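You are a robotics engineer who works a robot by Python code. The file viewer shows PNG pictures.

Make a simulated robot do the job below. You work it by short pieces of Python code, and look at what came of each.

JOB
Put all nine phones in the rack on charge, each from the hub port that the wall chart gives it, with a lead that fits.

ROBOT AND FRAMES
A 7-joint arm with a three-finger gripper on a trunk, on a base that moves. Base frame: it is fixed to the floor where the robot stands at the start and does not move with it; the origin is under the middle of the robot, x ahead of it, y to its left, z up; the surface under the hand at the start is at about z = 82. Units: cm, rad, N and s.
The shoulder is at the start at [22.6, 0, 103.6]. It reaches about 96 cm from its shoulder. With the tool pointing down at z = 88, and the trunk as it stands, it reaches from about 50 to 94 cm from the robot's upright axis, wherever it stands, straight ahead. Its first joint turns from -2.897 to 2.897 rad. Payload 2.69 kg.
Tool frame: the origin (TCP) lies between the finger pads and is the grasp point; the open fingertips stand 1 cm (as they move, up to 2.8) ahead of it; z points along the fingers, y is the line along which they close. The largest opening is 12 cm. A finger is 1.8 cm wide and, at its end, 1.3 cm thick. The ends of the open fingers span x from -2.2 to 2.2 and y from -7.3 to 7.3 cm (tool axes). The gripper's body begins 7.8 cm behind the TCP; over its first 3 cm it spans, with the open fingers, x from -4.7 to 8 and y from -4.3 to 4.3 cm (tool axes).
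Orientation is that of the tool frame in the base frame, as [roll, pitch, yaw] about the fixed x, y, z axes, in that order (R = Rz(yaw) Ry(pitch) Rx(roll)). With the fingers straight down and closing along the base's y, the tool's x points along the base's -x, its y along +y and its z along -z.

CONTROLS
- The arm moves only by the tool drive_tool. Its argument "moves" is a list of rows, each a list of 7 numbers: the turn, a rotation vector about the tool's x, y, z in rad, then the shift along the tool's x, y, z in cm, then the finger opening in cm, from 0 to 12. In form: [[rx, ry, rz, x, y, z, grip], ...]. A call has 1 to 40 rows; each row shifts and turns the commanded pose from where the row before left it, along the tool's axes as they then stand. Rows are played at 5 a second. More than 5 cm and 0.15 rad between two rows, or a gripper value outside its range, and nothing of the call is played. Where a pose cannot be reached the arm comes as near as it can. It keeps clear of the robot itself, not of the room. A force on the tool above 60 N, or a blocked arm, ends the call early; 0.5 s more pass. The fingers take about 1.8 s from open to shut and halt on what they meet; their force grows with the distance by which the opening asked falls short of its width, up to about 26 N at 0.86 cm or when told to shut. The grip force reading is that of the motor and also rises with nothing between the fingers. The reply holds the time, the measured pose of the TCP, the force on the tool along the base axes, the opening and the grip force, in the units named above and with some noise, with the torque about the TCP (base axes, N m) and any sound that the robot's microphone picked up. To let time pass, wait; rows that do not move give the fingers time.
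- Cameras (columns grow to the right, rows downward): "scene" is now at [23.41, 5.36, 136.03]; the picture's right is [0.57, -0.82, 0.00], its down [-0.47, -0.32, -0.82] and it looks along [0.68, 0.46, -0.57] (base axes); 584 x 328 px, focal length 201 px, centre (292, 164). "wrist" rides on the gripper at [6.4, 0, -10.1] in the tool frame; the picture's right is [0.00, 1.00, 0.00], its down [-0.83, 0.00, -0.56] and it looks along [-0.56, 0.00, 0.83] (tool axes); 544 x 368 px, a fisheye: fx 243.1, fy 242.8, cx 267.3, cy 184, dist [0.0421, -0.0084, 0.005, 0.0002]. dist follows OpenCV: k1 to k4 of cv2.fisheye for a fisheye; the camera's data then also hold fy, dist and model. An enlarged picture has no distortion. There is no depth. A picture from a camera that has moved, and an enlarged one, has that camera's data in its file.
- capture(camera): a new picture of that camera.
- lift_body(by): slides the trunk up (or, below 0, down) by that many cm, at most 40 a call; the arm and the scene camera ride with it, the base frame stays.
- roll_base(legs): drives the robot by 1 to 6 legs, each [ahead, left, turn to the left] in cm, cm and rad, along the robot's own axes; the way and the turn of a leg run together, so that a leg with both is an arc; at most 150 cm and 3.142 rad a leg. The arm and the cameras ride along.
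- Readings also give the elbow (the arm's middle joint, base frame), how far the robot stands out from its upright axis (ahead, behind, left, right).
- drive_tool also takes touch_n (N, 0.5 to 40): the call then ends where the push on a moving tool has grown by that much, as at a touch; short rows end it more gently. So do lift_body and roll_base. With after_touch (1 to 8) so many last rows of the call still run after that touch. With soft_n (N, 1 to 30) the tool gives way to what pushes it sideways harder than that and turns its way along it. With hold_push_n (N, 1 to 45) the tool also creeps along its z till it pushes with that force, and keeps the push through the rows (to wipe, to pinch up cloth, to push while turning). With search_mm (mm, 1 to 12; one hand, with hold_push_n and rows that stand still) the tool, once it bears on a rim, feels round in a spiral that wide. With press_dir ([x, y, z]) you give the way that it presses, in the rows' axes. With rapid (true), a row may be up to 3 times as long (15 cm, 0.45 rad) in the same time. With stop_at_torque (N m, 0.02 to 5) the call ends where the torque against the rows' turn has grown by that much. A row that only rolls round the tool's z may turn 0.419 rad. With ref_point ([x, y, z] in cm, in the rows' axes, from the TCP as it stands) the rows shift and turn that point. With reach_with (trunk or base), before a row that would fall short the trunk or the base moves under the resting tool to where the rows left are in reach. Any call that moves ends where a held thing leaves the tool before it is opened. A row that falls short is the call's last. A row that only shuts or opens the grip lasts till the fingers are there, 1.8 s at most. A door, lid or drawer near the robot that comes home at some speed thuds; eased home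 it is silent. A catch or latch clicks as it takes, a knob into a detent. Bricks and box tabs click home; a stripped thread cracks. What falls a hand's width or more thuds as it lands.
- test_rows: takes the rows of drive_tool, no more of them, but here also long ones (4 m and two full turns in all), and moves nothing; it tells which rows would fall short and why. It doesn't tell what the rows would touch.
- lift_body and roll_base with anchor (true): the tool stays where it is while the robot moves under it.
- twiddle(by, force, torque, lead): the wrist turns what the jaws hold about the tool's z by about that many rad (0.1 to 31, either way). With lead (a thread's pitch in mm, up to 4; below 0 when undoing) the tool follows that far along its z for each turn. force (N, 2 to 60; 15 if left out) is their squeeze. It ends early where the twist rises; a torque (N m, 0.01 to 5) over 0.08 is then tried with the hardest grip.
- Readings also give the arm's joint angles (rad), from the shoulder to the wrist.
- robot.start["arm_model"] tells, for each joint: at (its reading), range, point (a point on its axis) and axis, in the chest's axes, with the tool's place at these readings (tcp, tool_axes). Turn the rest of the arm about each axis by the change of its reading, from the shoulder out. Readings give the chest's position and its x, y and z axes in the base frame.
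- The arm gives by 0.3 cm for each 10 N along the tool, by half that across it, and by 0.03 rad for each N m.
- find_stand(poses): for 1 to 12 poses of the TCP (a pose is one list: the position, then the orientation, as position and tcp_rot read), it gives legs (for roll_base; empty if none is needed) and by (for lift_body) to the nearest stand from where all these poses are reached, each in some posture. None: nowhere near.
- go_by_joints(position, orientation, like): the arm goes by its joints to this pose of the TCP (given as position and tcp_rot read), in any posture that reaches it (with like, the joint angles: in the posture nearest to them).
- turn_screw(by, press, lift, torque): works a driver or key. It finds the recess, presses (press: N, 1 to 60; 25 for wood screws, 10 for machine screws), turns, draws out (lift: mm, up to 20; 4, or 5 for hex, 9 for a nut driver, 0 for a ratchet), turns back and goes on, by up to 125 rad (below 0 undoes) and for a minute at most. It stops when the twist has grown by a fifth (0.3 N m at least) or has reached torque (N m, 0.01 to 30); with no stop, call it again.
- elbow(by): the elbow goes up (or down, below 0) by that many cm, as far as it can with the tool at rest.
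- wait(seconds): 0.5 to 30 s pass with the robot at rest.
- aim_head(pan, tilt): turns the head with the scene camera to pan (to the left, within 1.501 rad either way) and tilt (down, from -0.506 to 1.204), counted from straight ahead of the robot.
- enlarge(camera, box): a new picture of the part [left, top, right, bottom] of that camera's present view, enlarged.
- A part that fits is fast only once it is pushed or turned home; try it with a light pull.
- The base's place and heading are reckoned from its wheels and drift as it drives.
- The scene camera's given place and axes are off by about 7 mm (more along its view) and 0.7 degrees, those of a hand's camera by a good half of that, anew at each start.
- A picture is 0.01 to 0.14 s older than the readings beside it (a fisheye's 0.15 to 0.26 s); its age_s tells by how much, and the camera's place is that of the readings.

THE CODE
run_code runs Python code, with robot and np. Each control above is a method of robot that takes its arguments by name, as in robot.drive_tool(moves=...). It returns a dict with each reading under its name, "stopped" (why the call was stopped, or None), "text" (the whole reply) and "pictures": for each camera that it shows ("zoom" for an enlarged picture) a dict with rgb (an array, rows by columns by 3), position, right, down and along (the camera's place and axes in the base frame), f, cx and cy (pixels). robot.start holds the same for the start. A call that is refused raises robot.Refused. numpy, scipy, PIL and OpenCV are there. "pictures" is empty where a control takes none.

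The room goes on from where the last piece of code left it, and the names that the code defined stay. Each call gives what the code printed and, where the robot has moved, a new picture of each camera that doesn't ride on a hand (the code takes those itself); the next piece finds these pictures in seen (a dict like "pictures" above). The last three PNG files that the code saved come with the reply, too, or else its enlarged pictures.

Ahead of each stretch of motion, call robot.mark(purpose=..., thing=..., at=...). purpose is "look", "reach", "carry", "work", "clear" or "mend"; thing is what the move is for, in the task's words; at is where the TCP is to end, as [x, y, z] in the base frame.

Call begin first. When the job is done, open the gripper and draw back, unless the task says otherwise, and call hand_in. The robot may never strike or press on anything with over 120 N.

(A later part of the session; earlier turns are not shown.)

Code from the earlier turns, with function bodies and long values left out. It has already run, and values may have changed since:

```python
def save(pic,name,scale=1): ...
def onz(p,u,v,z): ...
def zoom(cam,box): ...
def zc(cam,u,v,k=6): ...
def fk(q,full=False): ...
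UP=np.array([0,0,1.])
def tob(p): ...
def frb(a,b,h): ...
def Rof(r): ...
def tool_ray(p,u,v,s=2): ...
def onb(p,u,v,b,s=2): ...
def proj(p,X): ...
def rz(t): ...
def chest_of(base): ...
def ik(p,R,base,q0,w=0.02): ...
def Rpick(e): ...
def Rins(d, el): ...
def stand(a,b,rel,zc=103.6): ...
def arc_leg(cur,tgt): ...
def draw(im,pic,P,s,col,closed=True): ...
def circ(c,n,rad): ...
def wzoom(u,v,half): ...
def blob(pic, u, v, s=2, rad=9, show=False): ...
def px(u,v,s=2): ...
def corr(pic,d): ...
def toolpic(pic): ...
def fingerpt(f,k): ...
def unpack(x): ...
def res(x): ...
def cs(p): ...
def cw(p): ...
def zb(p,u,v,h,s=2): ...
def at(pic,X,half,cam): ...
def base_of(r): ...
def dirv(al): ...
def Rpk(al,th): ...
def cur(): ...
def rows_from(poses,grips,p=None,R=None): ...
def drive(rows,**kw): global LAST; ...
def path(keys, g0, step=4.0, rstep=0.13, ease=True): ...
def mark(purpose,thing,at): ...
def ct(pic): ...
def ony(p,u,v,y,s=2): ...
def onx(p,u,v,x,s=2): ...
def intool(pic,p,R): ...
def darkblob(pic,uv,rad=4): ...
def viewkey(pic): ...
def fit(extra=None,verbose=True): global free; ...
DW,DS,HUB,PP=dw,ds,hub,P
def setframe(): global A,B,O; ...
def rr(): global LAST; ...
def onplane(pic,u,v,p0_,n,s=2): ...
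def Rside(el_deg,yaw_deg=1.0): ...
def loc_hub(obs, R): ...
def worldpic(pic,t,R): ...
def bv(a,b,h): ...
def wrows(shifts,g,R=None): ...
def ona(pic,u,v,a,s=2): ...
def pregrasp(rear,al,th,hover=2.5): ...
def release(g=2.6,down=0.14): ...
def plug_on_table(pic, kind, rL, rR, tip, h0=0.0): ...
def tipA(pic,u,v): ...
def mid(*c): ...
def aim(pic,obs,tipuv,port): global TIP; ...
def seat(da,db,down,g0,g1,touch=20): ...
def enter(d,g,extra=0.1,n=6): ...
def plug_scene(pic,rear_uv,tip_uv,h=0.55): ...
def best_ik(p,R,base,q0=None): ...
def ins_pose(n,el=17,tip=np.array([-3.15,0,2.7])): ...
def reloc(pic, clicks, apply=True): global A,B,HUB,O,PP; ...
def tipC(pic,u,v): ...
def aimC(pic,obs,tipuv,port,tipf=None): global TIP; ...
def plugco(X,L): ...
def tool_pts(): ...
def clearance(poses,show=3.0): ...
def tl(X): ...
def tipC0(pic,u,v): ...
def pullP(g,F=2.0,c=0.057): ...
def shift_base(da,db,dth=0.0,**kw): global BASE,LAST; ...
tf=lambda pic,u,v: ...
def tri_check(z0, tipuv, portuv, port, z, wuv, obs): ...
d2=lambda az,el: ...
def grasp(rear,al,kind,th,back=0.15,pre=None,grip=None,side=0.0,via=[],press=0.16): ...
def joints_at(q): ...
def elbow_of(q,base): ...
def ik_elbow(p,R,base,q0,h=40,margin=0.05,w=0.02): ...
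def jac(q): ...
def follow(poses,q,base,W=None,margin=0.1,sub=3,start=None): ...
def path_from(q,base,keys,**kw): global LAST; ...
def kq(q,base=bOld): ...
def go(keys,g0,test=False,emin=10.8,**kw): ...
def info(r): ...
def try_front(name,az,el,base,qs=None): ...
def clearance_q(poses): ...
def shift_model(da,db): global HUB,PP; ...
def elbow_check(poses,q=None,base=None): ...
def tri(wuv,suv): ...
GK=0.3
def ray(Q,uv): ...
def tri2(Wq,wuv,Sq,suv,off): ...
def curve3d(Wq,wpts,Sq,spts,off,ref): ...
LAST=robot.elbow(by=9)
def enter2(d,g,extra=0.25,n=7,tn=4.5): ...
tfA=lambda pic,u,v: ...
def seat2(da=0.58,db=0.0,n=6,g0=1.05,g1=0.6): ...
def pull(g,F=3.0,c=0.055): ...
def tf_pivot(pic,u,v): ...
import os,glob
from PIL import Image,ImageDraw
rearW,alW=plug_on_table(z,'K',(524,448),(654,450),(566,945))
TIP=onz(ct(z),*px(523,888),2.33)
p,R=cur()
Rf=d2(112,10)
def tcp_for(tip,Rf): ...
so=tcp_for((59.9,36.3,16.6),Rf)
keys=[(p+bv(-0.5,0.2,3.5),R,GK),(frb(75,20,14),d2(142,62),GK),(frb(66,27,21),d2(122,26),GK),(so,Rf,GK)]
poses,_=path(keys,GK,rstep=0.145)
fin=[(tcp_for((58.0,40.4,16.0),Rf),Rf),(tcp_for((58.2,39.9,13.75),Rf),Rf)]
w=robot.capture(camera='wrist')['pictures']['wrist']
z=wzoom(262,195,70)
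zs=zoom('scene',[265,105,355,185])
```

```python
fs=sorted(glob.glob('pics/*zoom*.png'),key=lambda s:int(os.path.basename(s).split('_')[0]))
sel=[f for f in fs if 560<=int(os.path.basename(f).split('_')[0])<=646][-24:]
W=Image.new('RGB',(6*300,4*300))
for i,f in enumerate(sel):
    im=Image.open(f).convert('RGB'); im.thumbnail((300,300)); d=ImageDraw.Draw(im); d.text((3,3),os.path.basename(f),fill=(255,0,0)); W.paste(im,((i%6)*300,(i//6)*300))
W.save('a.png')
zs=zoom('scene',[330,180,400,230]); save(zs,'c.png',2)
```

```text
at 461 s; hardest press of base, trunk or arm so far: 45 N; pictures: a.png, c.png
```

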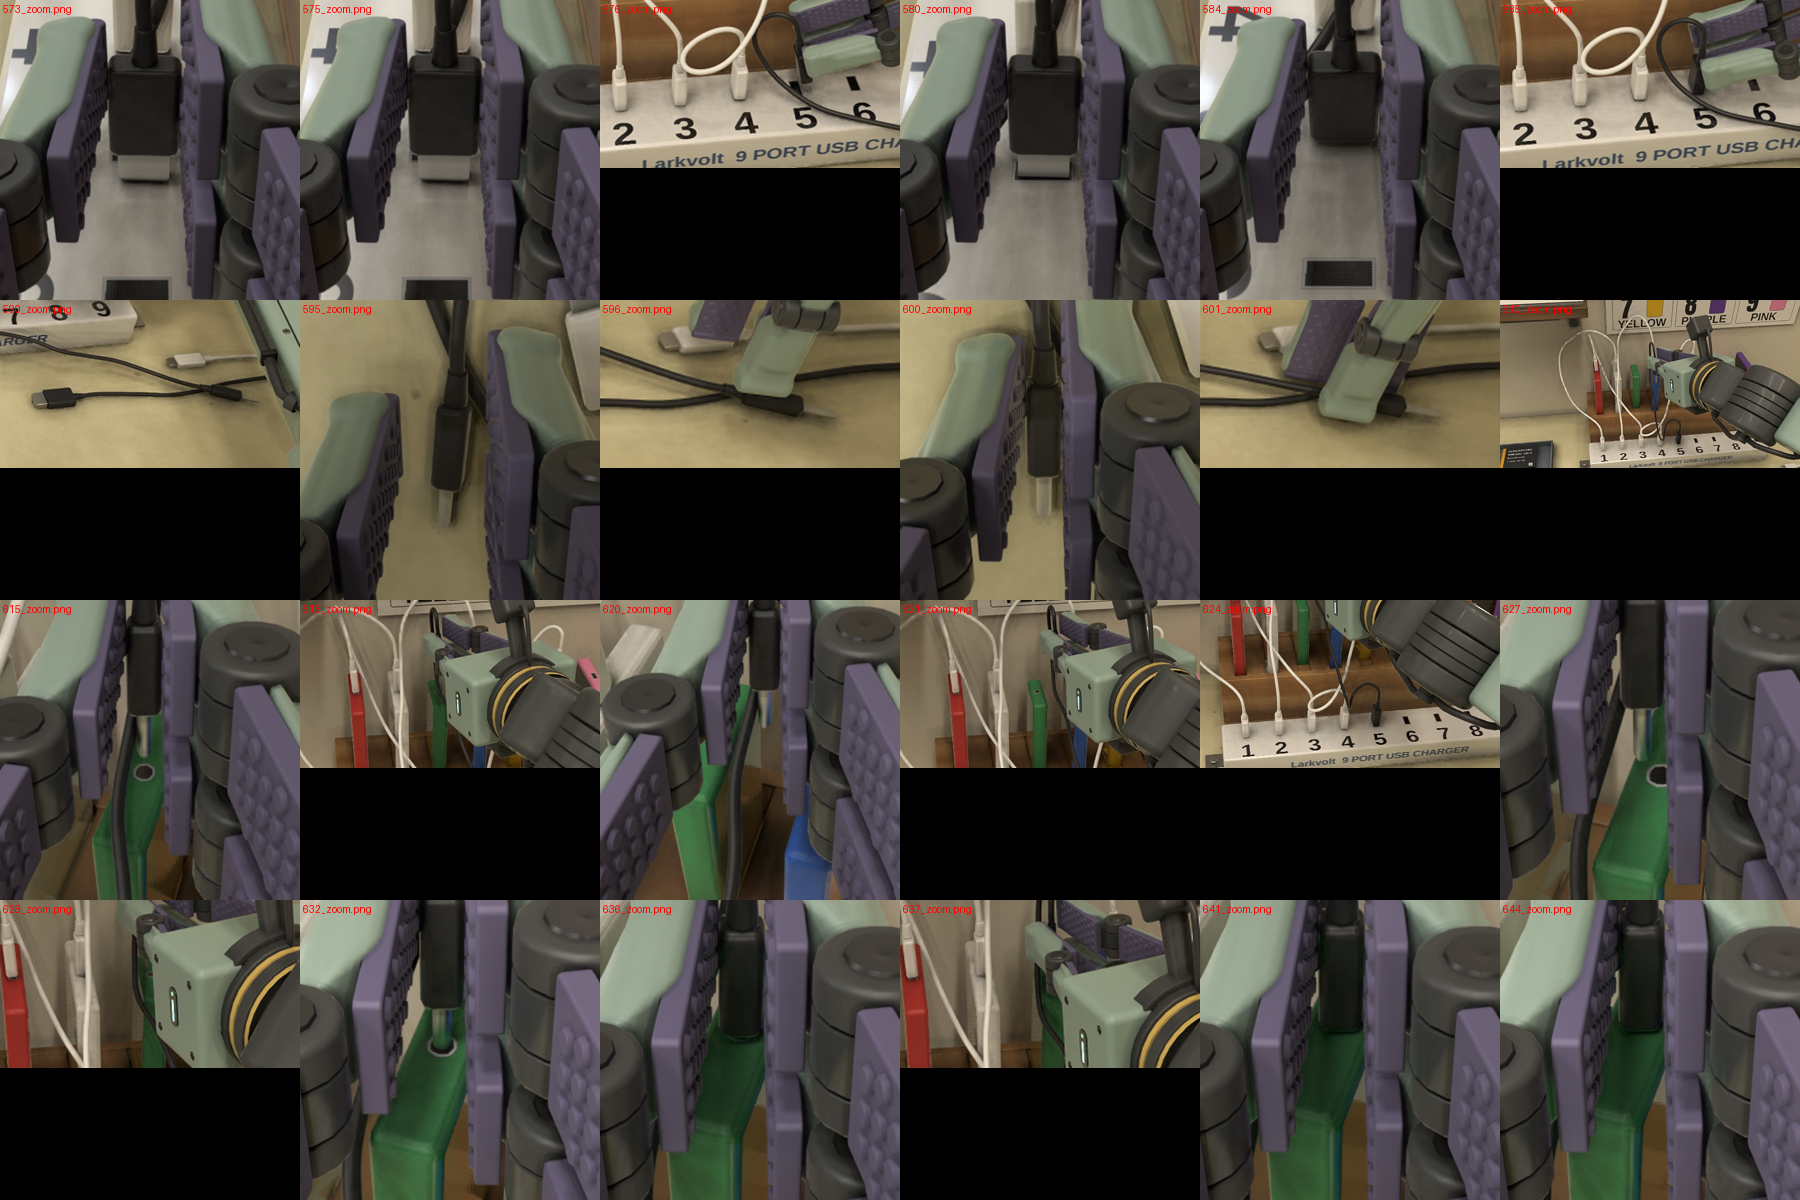

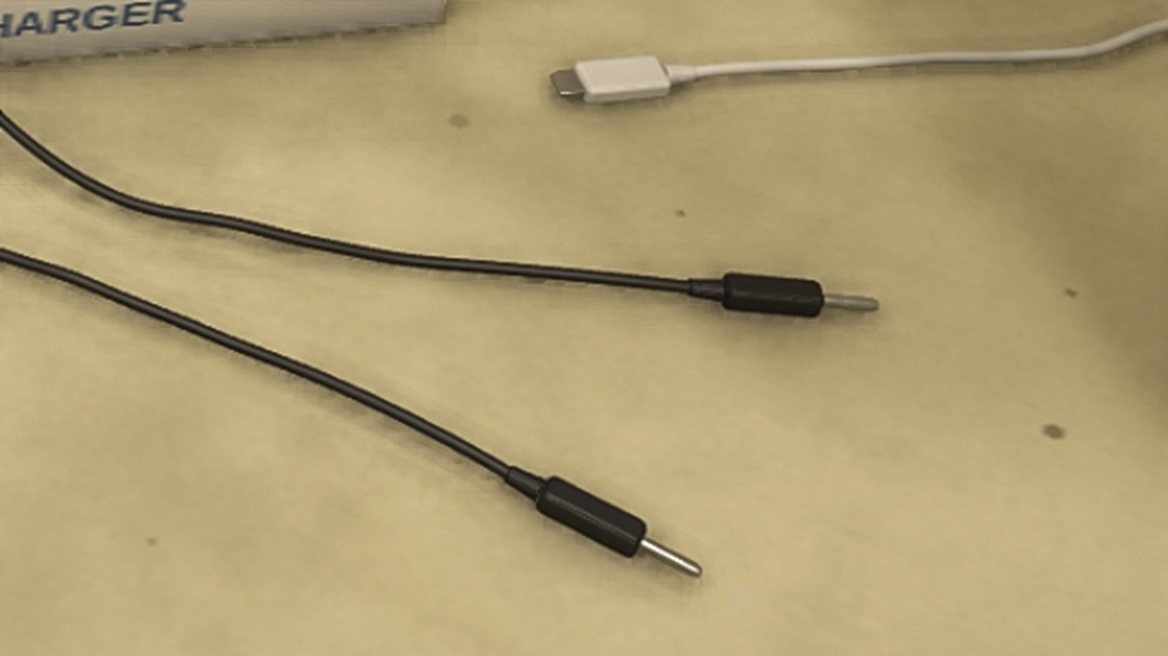

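```python
rear,al=plug_scene(zs,(724,291),(878,304),0.5)
rear=rear+np.array([-0.19,0.03,0])
pg,Rg=pregrasp(rear,al,0.0,2.5)
mark('mend',"round plug of port 7's lead",pg-2.5*UP)
keys=[(pg+bv(-1,0.3,3.5),d2(np.degrees(al)+178,82),1.6),(pg,Rg,1.6)]
go(keys,0.6,rstep=0.145,emin=14); rr()
z=wzoom(262,160,45); save(z,'b.png',2)
```

```text
rear [79.32 17.12  0.5 ] tip [83.02 16.37  0.35] len 3.77 az -11.4
clearance {'table': (2.5, 7)} of 8
 elbow min h 28.4 (row 0) max a 85 end [ 84.39 -18.56  30.21] q [ 0.99  1.81 -1.58  1.79 -1.34  1.51 -1.13] min limit gap [1.75 0.36 0.98 0.78 1.52 0.47 1.86] err 0.01
 elbow min h 28.4 (row 0) max a 85 end [ 84.39 -18.56  30.21] q [ 0.99  1.81 -1.58  1.79 -1.34  1.51 -1.13] min limit gap [1.75 0.36 0.98 0.78 1.52 0.47 1.86] err 0.01
8 rows; test: every row is in reach
t 463.1 stopped None | tcp [79.31 17.01  5.36] z [ 0. -0. -1.] x [-0.98  0.2  -0.  ] F [1.13 0.45 0.1 ] open 1.63 gf 0.1 q [ 0.99  1.81 -1.58  1.79 -1.35  1.51 -1.13] elbow [ 84.58 -18.86  30.1 ]
at 464 s; hardest press of base, trunk or arm so far: 45 N; pictures: scene, b.png
```

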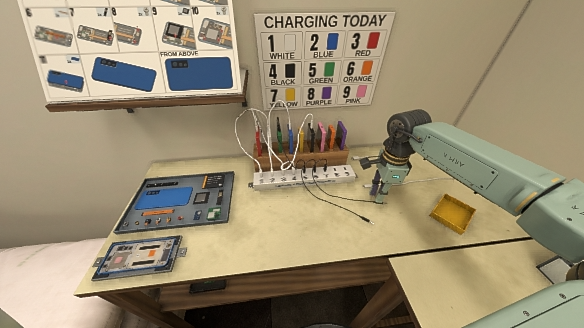

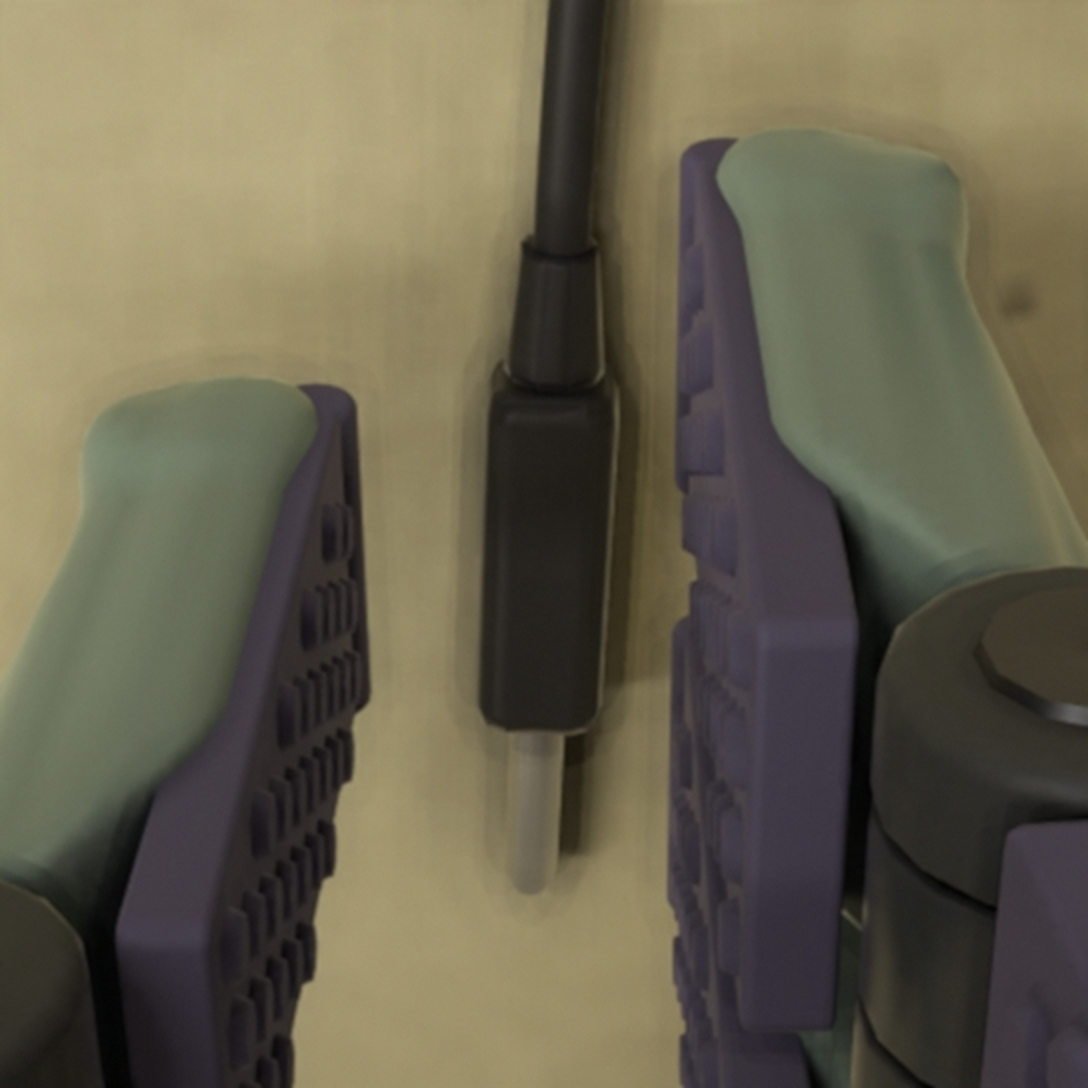

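```python
rearW,alW=plug_on_table(z,'K',(490,394),(618,396),(530,890))
GK2=0.45
r=grasp(rearW,alW,'K',0.0,back=-0.1,pre=1.5,grip=GK2,press=0.2); info(LAST)
z=wzoom(262,180,50); save(z,'b.png',2)
```

```text
width 0.73 length 3.71 rear [79.31 17.16  0.  ] azimuth -14.3 in tool [0.04 0.14 5.37]
t 467.5 stopped None | tcp [79.05 17.33  2.84] z [-0.  0. -1.] x [-0.97  0.25  0.  ] F [ 1.44 -0.07  2.3 ] open 0.8 gf 19.8 q [ 0.98  1.78 -1.62  1.8  -1.38  1.48 -1.07] elbow [ 84.97 -18.33  29.18]
    ['mean force: [-0.13, -0.09, 2.76]', 'a touch in row 10; it went on from row 12']
t 468.0 stopped None | tcp [79.05 17.33  2.84] z [-0.  0. -1.] x [-0.97  0.25  0.  ] F [ 0.02 -0.22  2.2 ] open 0.8 gf 20.3 q [ 0.98  1.78 -1.62  1.8  -1.38  1.48 -1.07] elbow [ 84.97 -18.33  29.18]
    ['mean force: [0.54, -0.08, 2.48]']
at 468 s; hardest press of base, trunk or arm so far: 45 N; pictures: scene, b.png
```

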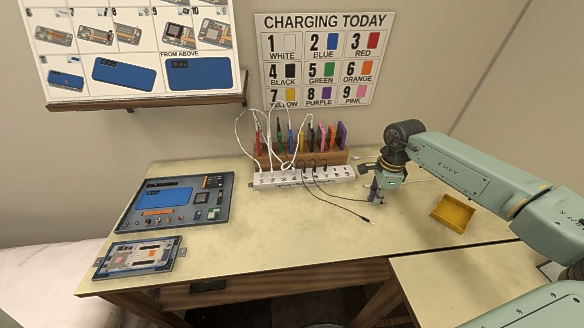

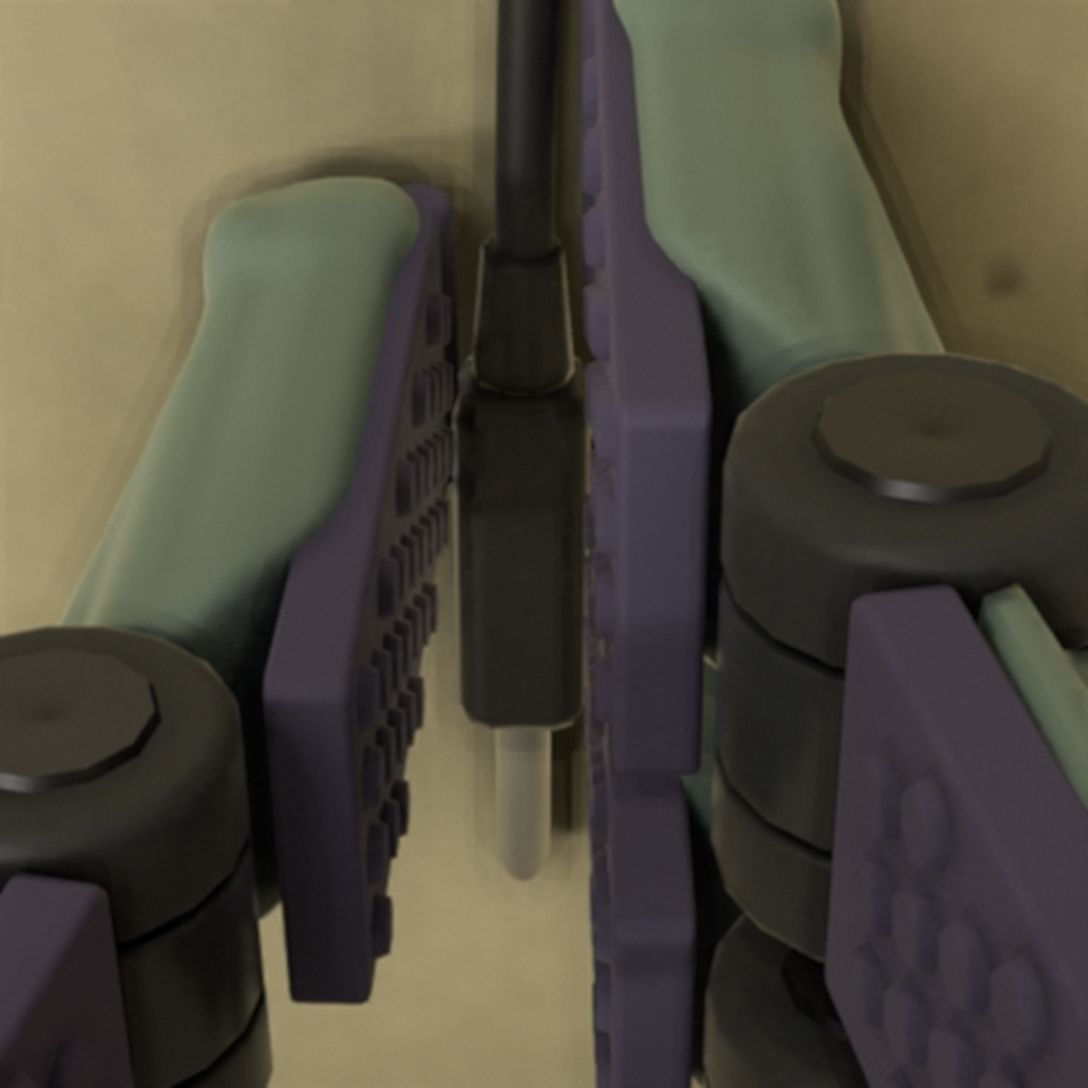

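```python
z0=z
Rf=d2(112,10)
mark('carry',"round plug of port 7's lead to the yellow phone",tcp_for((58.0,40.4,15.6),Rf))
drive(wrows([(0,0,0.3),(0,0,0.4),(0,0,0.4),(0,0,0)],GK2))
z1=wzoom(262,180,50); rr(); info(LAST); z2=wzoom(262,180,50)
W=Image.new('RGB',(3*500,1088))
for i,q_ in enumerate([z0,z1,z2]):
    W.paste(Image.fromarray(q_['rgb']).resize((1088,1088),Image.LANCZOS).crop((270,0,770,1088)),(i*500,0))
W.save('b.png')
```

```text
t 468.9 stopped None | tcp [79.09 17.24  3.72] z [-0.  0. -1.] x [-0.97  0.25  0.  ] F [ 0.09 -0.53 -0.6 ] open 0.8 gf 19.8 q [ 0.99  1.79 -1.6   1.79 -1.36  1.49 -1.07] elbow [ 84.42 -18.41  29.31]
t 469.4 stopped None | tcp [79.11 17.25  3.69] z [-0.  0. -1.] x [-0.97  0.25  0.  ] F [-0.48  0.41 -1.  ] open 0.8 gf 20.0 q [ 0.99  1.79 -1.6   1.79 -1.36  1.49 -1.07] elbow [ 84.83 -18.3   29.4 ]
    ['mean force: [-0.23, -0.04, 0.07]']
at 469 s; hardest press of base, trunk or arm so far: 45 N; pictures: scene, b.png
```

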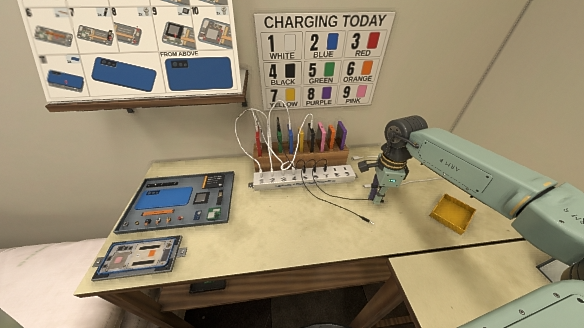

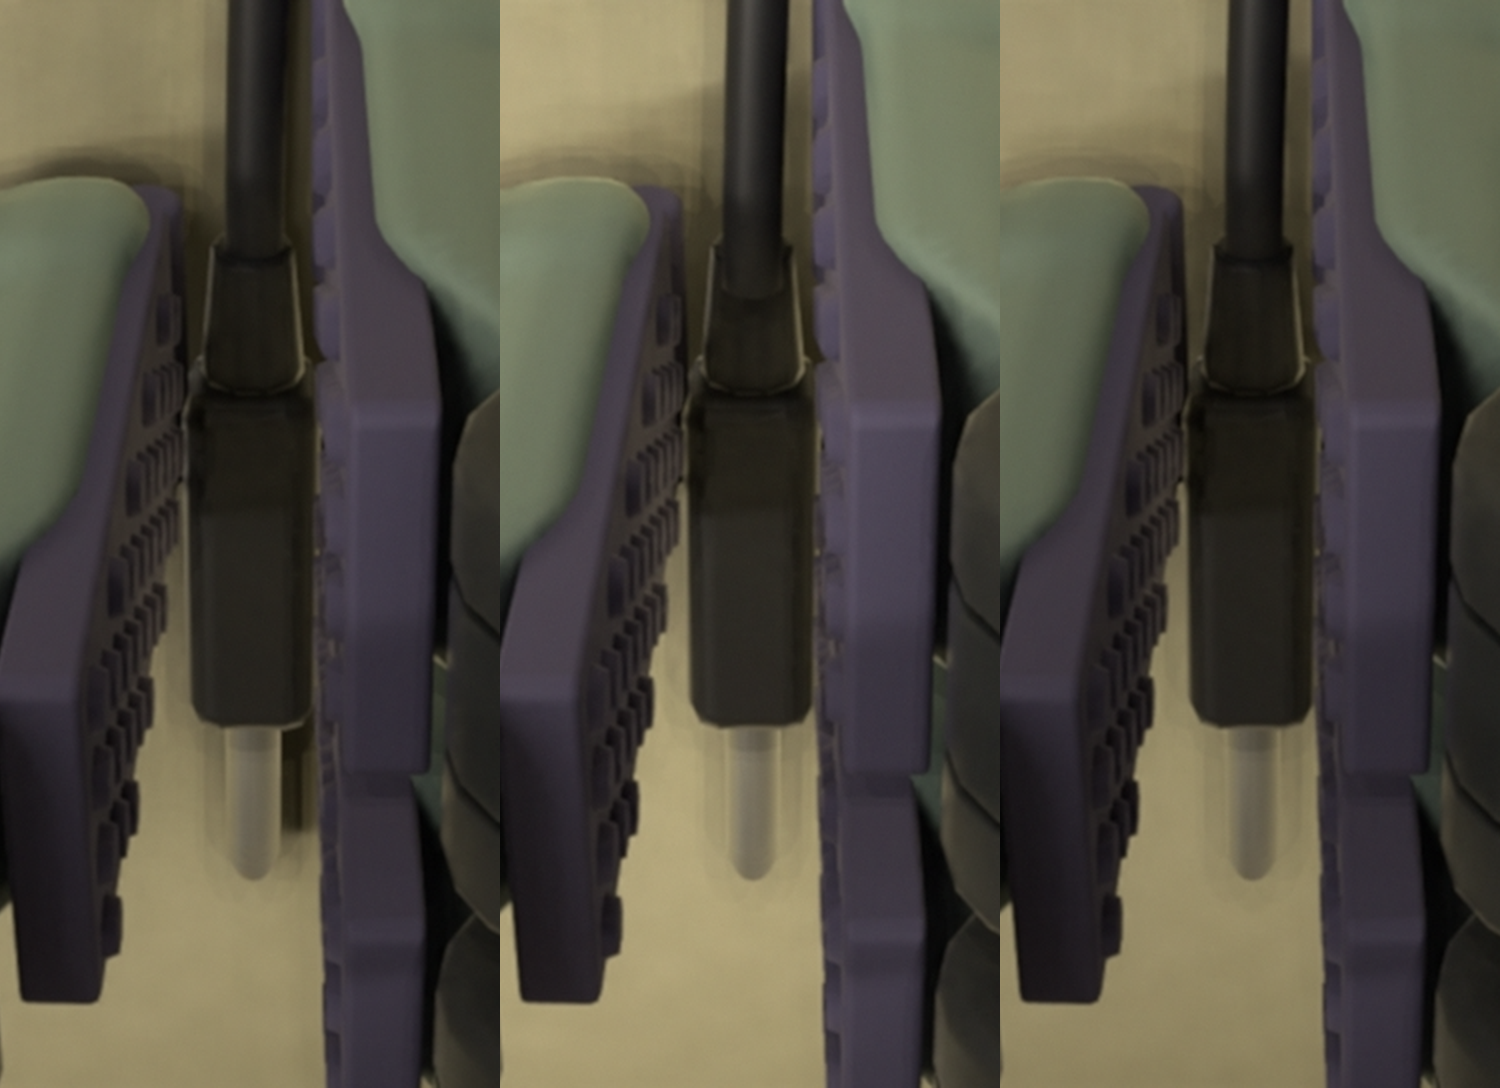

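```python
TIP=onz(ct(z2),*px(523,874),2.33); print(TIP)
p,R=cur()
so=tcp_for((59.9,36.3,16.6),Rf)
keys=[(p+bv(-1.0,0.3,3.0),d2(163,83),GK2),(frb(74,20,13),d2(145,58),GK2),(frb(66,27,20),d2(123,25),GK2),(so,Rf,GK2)]
go(keys,GK2,step=2.0,rstep=0.075,emin=14); rr()
w=robot.capture(camera='wrist')['pictures']['wrist']; save(w,'c.png',2)
z=wzoom(262,195,70); save(z,'b.png',2)
zs=zoom('scene',[265,105,355,185]); save(zs,'a.png',2)
```

```text
[-3.73 -0.03  2.33]
clearance {'phones': (2.2, 22), 'table': (1.8, 0)} of 25
 elbow min h 20.1 (row 24) max a 86 end [ 85.39 -18.74  20.1 ] q [ 0.99  1.51 -1.45  2.11 -2.1   0.35  0.54] min limit gap [1.69 0.38 0.98 0.45 0.76 0.5  1.93] err 0.01
 elbow min h 20.1 (row 24) max a 86 end [ 85.39 -18.74  20.1 ] q [ 0.99  1.51 -1.45  2.11 -2.1   0.35  0.54] min limit gap [1.69 0.38 0.98 0.45 0.76 0.5  1.93] err 0.01
25 rows; test: every row is in reach
t 474.8 stopped None | tcp [60.64 34.95 20.81] z [-0.37  0.91 -0.18] x [-0.07  0.16  0.98] F [ 0.15 -0.26 -0.2 ] open 0.8 gf 19.9 q [ 0.99  1.52 -1.45  2.1  -2.08  0.35  0.53] elbow [ 85.23 -18.62  20.18]
at 475 s; hardest press of base, trunk or arm so far: 45 N; pictures: scene, c.png, b.png, a.png
```

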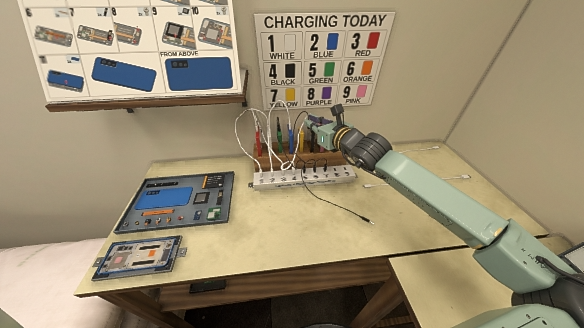

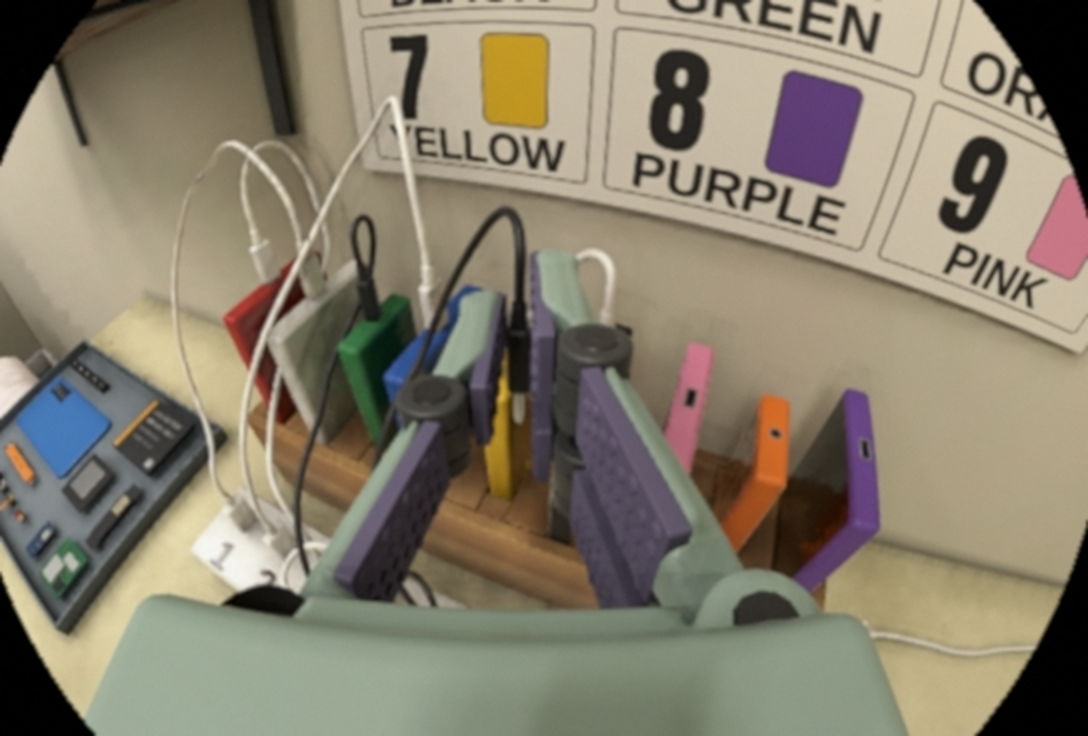

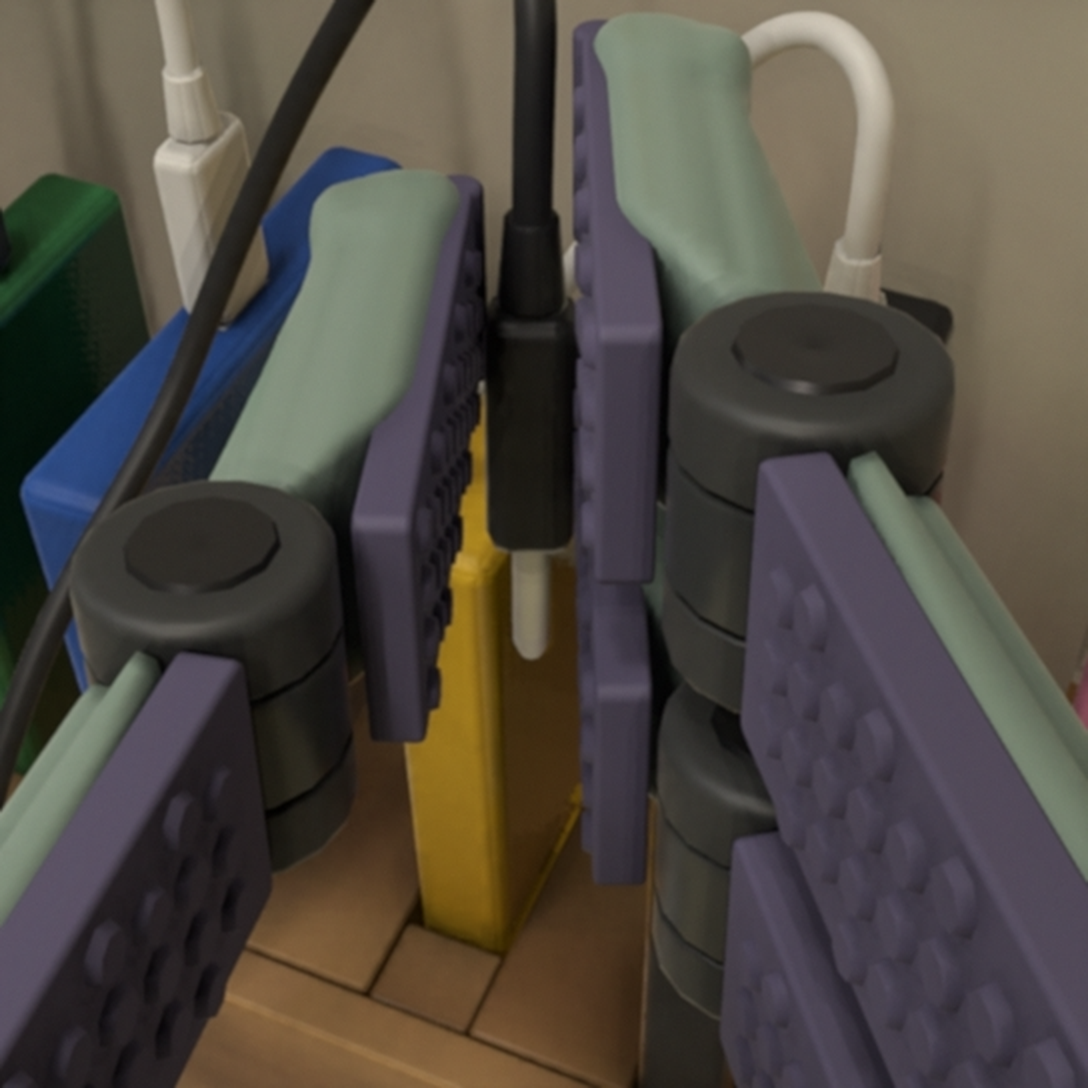

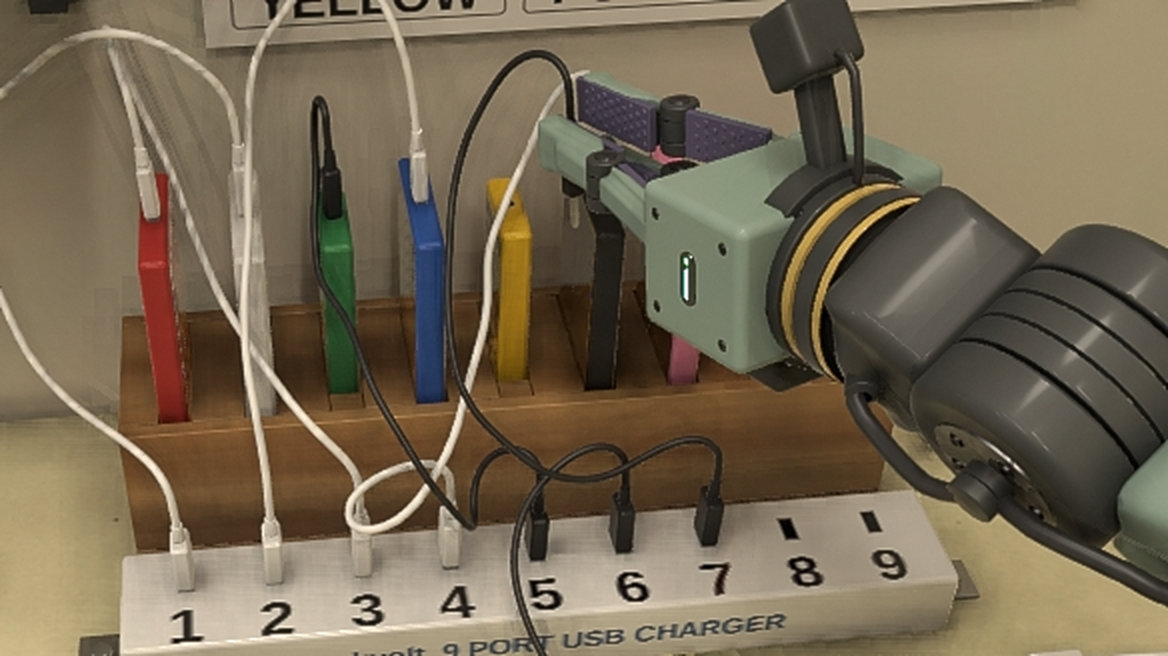

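```python
zp_=zoom('wrist',[325,160,455,260]); save(zp_,'a.png',2)
p,R=cur(); Sq=cs(zs); Wq=worldpic(z,p,R)
for n,uv in (('h8',(788,528)),('h9',(870,522))): print(n,(proj(Sq,PP[n])+.5)*2-.5,uv)
for n in ('yellow','yellow_f','yellow_b','blue_f'): print(n,tob(PP[n]),(proj(Wq,PP[n])+.5)*2-.5)
off=proj(Sq,PP['yellow'])-px(511,202); print(off)
X,res=tri2(Wq,(531,655),Sq,(575,227),off); print(tob(X),res,R.T@(X-p))
```

```text
h8 [788.42 527.98] (788, 528)
h9 [871.07 520.81] (870, 522)
yellow [58.02 40.4  15.15] [512.9  443.57]
yellow_f [58.02 39.93 15.15] [496.19 469.8 ]
yellow_b [58.02 40.87 15.15] [529.11 418.12]
blue_f [54.23 39.91 15.74] [200.72 348.93]
[-0.49  0.51]
[59.96 36.65 16.22] [-0.09 -0.1   0.05  0.13] [-4.19 -0.01  2.64]
at 475 s; hardest press of base, trunk or arm so far: 45 N; pictures: a.png
```

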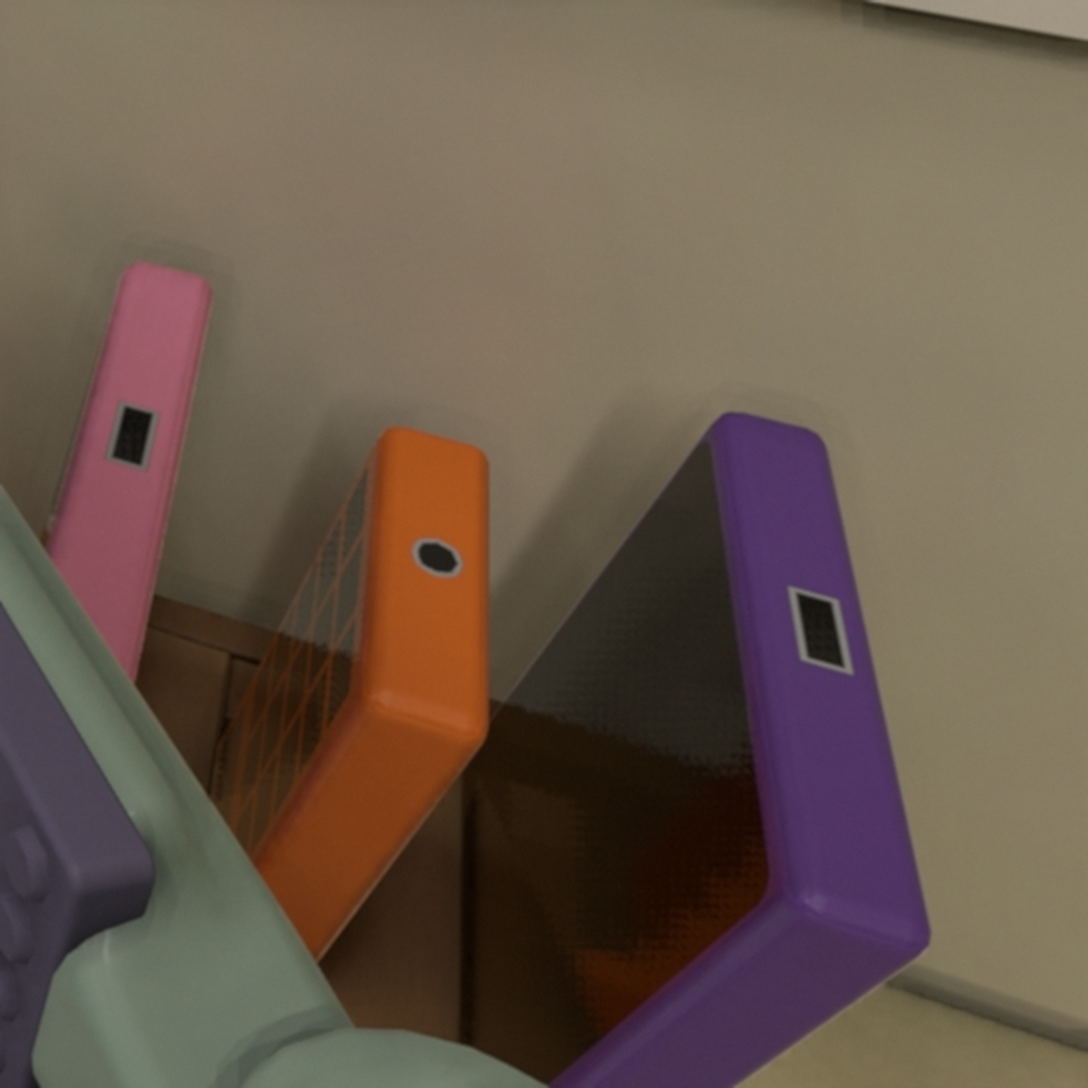

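```python
obs=[(zp_,px(134,435),'pink'),(zp_,px(437,557),'orange'),(zp_,px(820,630),'purple')]
t,e_=loc_hub(obs,R); print(tob(t),tob(p),e_)
print('tip (nominal)',tob(t+R@TIP), 'tip now pixel ->',onz(ct(z),*px(531,650),2.33))
Wq2=worldpic(z,t,R)
X,res=tri2(Wq2,(531,655),Sq,(575,227),off); print(tob(X),res,R.T@(X-t))
for n in ('yellow',): print(n,(proj(Wq2,PP[n])+.5)*2-.5)
print((proj(Wq2,frb(58.02,37.8,15.15))+.5)*2-.5)
```

```text
[60.79 34.6  20.8 ] [60.67 34.93 20.81] [-1.08  1.32  1.04  1.14  0.   -2.23]
tip (nominal) [60.14 36.1  16.72] tip now pixel -> [-3.7  -0.04  2.33]
[60.   36.4  16.27] [-0.01 -0.01  0.    0.01] [-4.12 -0.06  2.74]
yellow [515.1  422.34]
[417.03 574.69]
at 475 s; hardest press of base, trunk or arm so far: 45 N; pictures: none, as the robot has not moved
```

```python
TIP=np.array([-3.95,-0.05,2.55]); bias=t-p
keys=[(tcp_for((59.2,38.0,15.9),Rf)-bias,Rf,GK2),(tcp_for((58.5,39.7,15.75),Rf)-bias,Rf,GK2),(tcp_for((58.02,40.4,15.75),Rf)-bias,Rf,GK2)]
go(keys,GK2,step=0.9,rstep=0.075,emin=14); rr()
z=wzoom(262,200,50); save(z,'b.png',2)
zs=zoom('scene',[285,105,335,150]); save(zs,'a.png',2)
zp_=zoom('wrist',[345,160,475,290]); save(zp_,'c.png',2)
```

```text
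clearance {'phones': (1.6, 5)} of 8
 elbow min h 18.5 (row 7) max a 85 end [ 84.29 -13.86  18.47] q [ 0.86  1.47 -1.44  2.01 -2.17  0.4   0.56] min limit gap [1.88 0.66 1.11 0.47 0.69 1.61 2.44] err 0.01
 elbow min h 18.5 (row 7) max a 85 end [ 84.29 -13.86  18.47] q [ 0.86  1.47 -1.44  2.01 -2.17  0.4   0.56] min limit gap [1.88 0.66 1.11 0.47 0.69 1.61 2.44] err 0.01
8 rows; test: every row is in reach
t 477.2 stopped None | tcp [58.51 39.01 20.14] z [-0.37  0.91 -0.18] x [-0.07  0.16  0.98] F [ 0.12 -0.39  0.  ] open 0.8 gf 19.7 q [ 0.85  1.46 -1.44  2.01 -2.16  0.41  0.55] elbow [ 84.35 -14.14  18.37]
at 478 s; hardest press of base, trunk or arm so far: 45 N; pictures: scene, b.png, a.png, c.png
```

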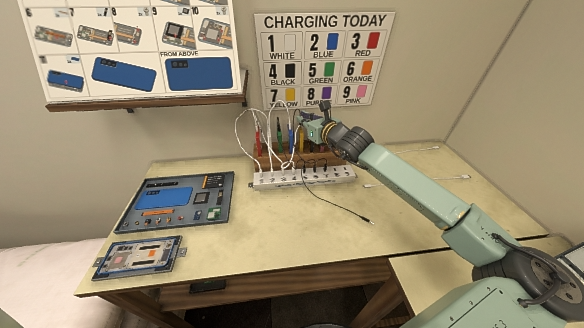

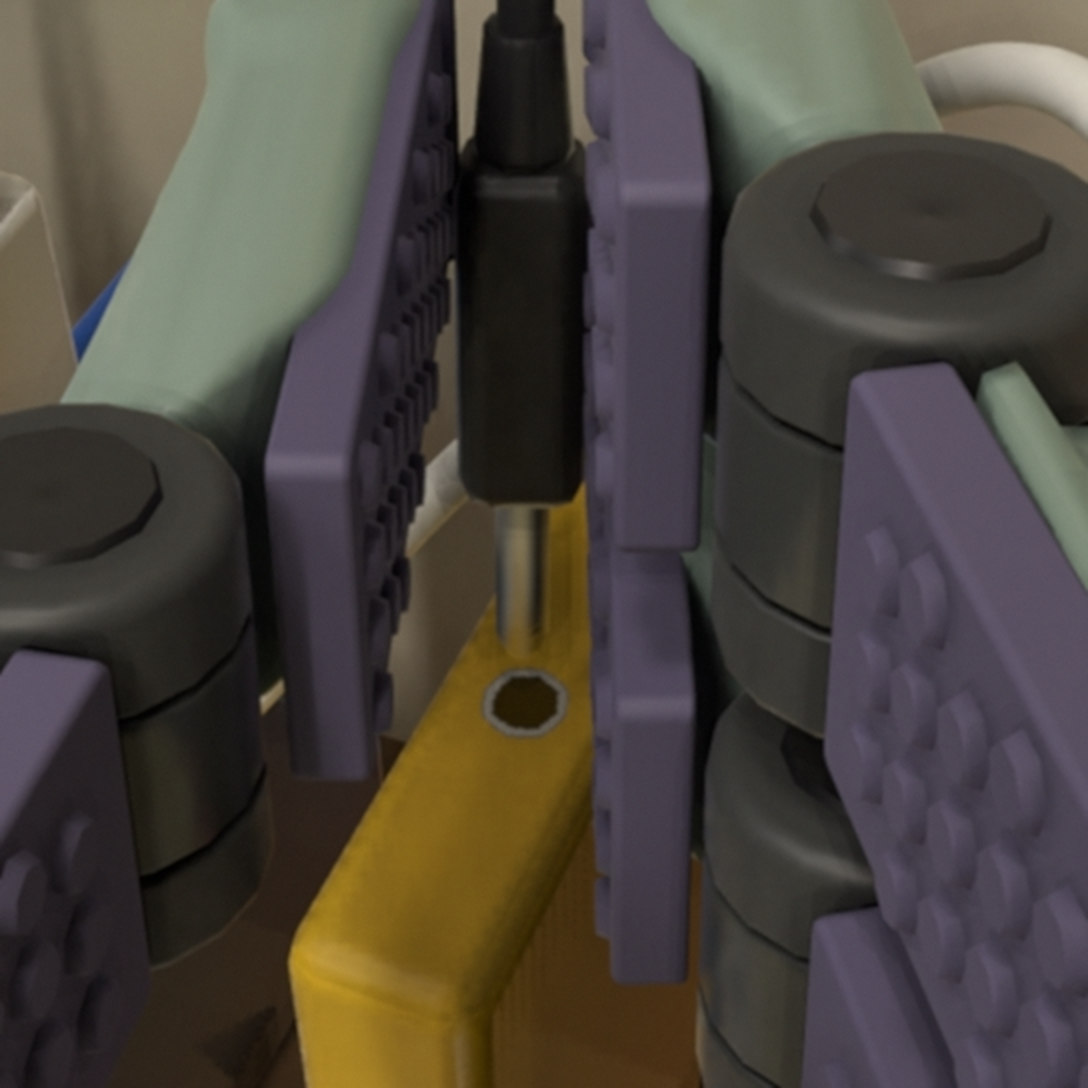

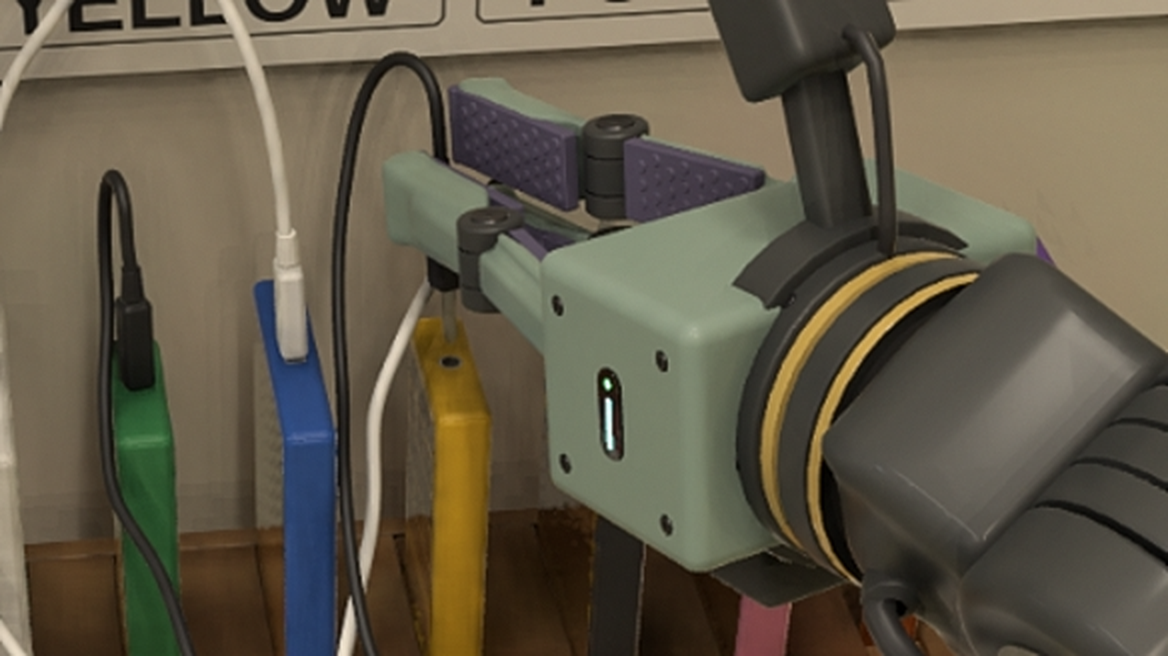

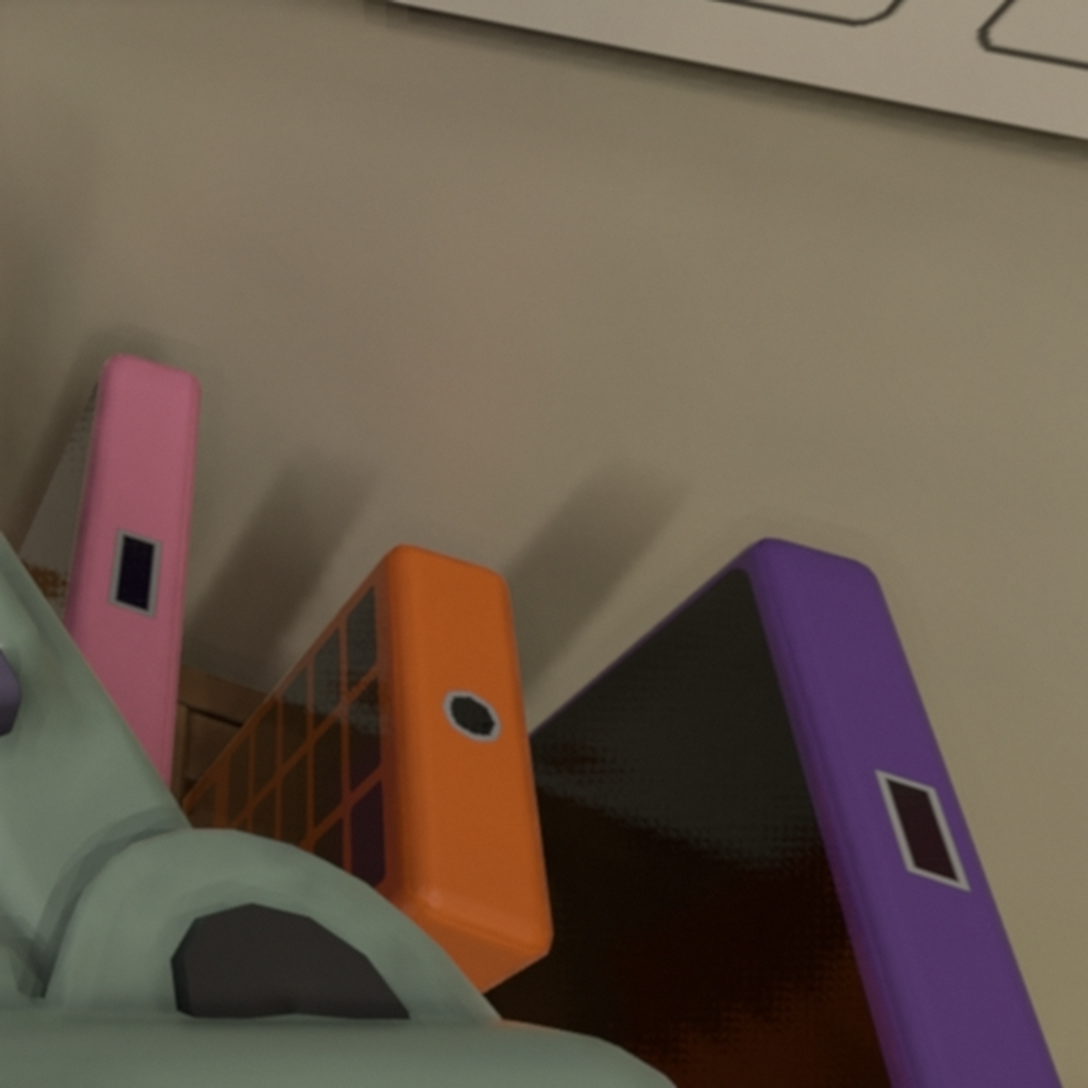

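```python
p,R=cur()
obs=[(z,px(525,703),'yellow'),(zp_,px(136,573),'pink'),(zp_,px(472,717),'orange'),(zp_,px(922,829),'purple')]
t,e_=loc_hub(obs,R); print(tob(t),tob(p),e_)
Sq=cs(zs); Wq=worldpic(z,t,R); off=proj(Sq,PP['yellow'])-px(451,361)
S0_,r0=tri2(Wq,(525,703),Sq,(451,361),off)
X,res=tri2(Wq,(521,635),Sq,(449,339),off); print('socket',tob(S0_),'tip ball',tob(X),res,R.T@(X-t))
for zz in (2.33,2.55,2.75):
    T_=onz(ct(z),*px(521,635),zz); print(zz,T_,tob(t+R@T_)-tob(S0_))
```

```text
[58.77 38.72 20.09] [58.51 39.01 20.14] [-1.18  2.03 -0.26  0.9   1.36  0.11 -0.13 -2.37]
socket [58.02 40.46 15.13] tip ball [57.97 40.56 15.69] [-0.01 -0.01  0.01  0.02] [-3.98 -0.06  2.75]
2.33 [-3.61 -0.05  2.33] [ 0.08 -0.22  1.01]
2.55 [-3.79 -0.06  2.55] [ 0.   -0.05  0.79]
2.75 [-3.96 -0.06  2.75] [-0.07  0.1   0.59]
at 478 s; hardest press of base, trunk or arm so far: 45 N; pictures: none, as the robot has not moved
```

```python
p,R=cur(); mark('work','round plug into the yellow phone',p+bv(0.2,-0.5,-2.1))
drive(wrows([(0.02,0.02,-0.2),(0,0,-0.2),(0,0,-0.13),(0,0,0)],GK2),touch_n=2.0); rr(); info(LAST)
z=wzoom(262,205,25); save(z,'b.png',2)
zs=zoom('scene',[296,122,316,136]); save(zs,'a.png',2)
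```

```text
t 478.7 stopped None | tcp [58.68 39.04 19.54] z [-0.37  0.91 -0.18] x [-0.07  0.16  0.98] F [-0.03  0.45  0.7 ] open 0.8 gf 20.2 q [ 0.85  1.45 -1.44  2.01 -2.17  0.4   0.55] elbow [ 84.5  -13.83  18.  ]
t 479.2 stopped None | tcp [58.68 39.05 19.53] z [-0.37  0.91 -0.18] x [-0.07  0.16  0.98] F [ 0.38 -0.24  0.6 ] open 0.8 gf 19.8 q [ 0.85  1.45 -1.44  2.01 -2.17  0.4   0.55] elbow [ 84.5  -13.83  18.  ]
    ['mean force: [-0.03, -0.26, -0.1]']
at 479 s; hardest press of base, trunk or arm so far: 45 N; pictures: scene, b.png, a.png
```

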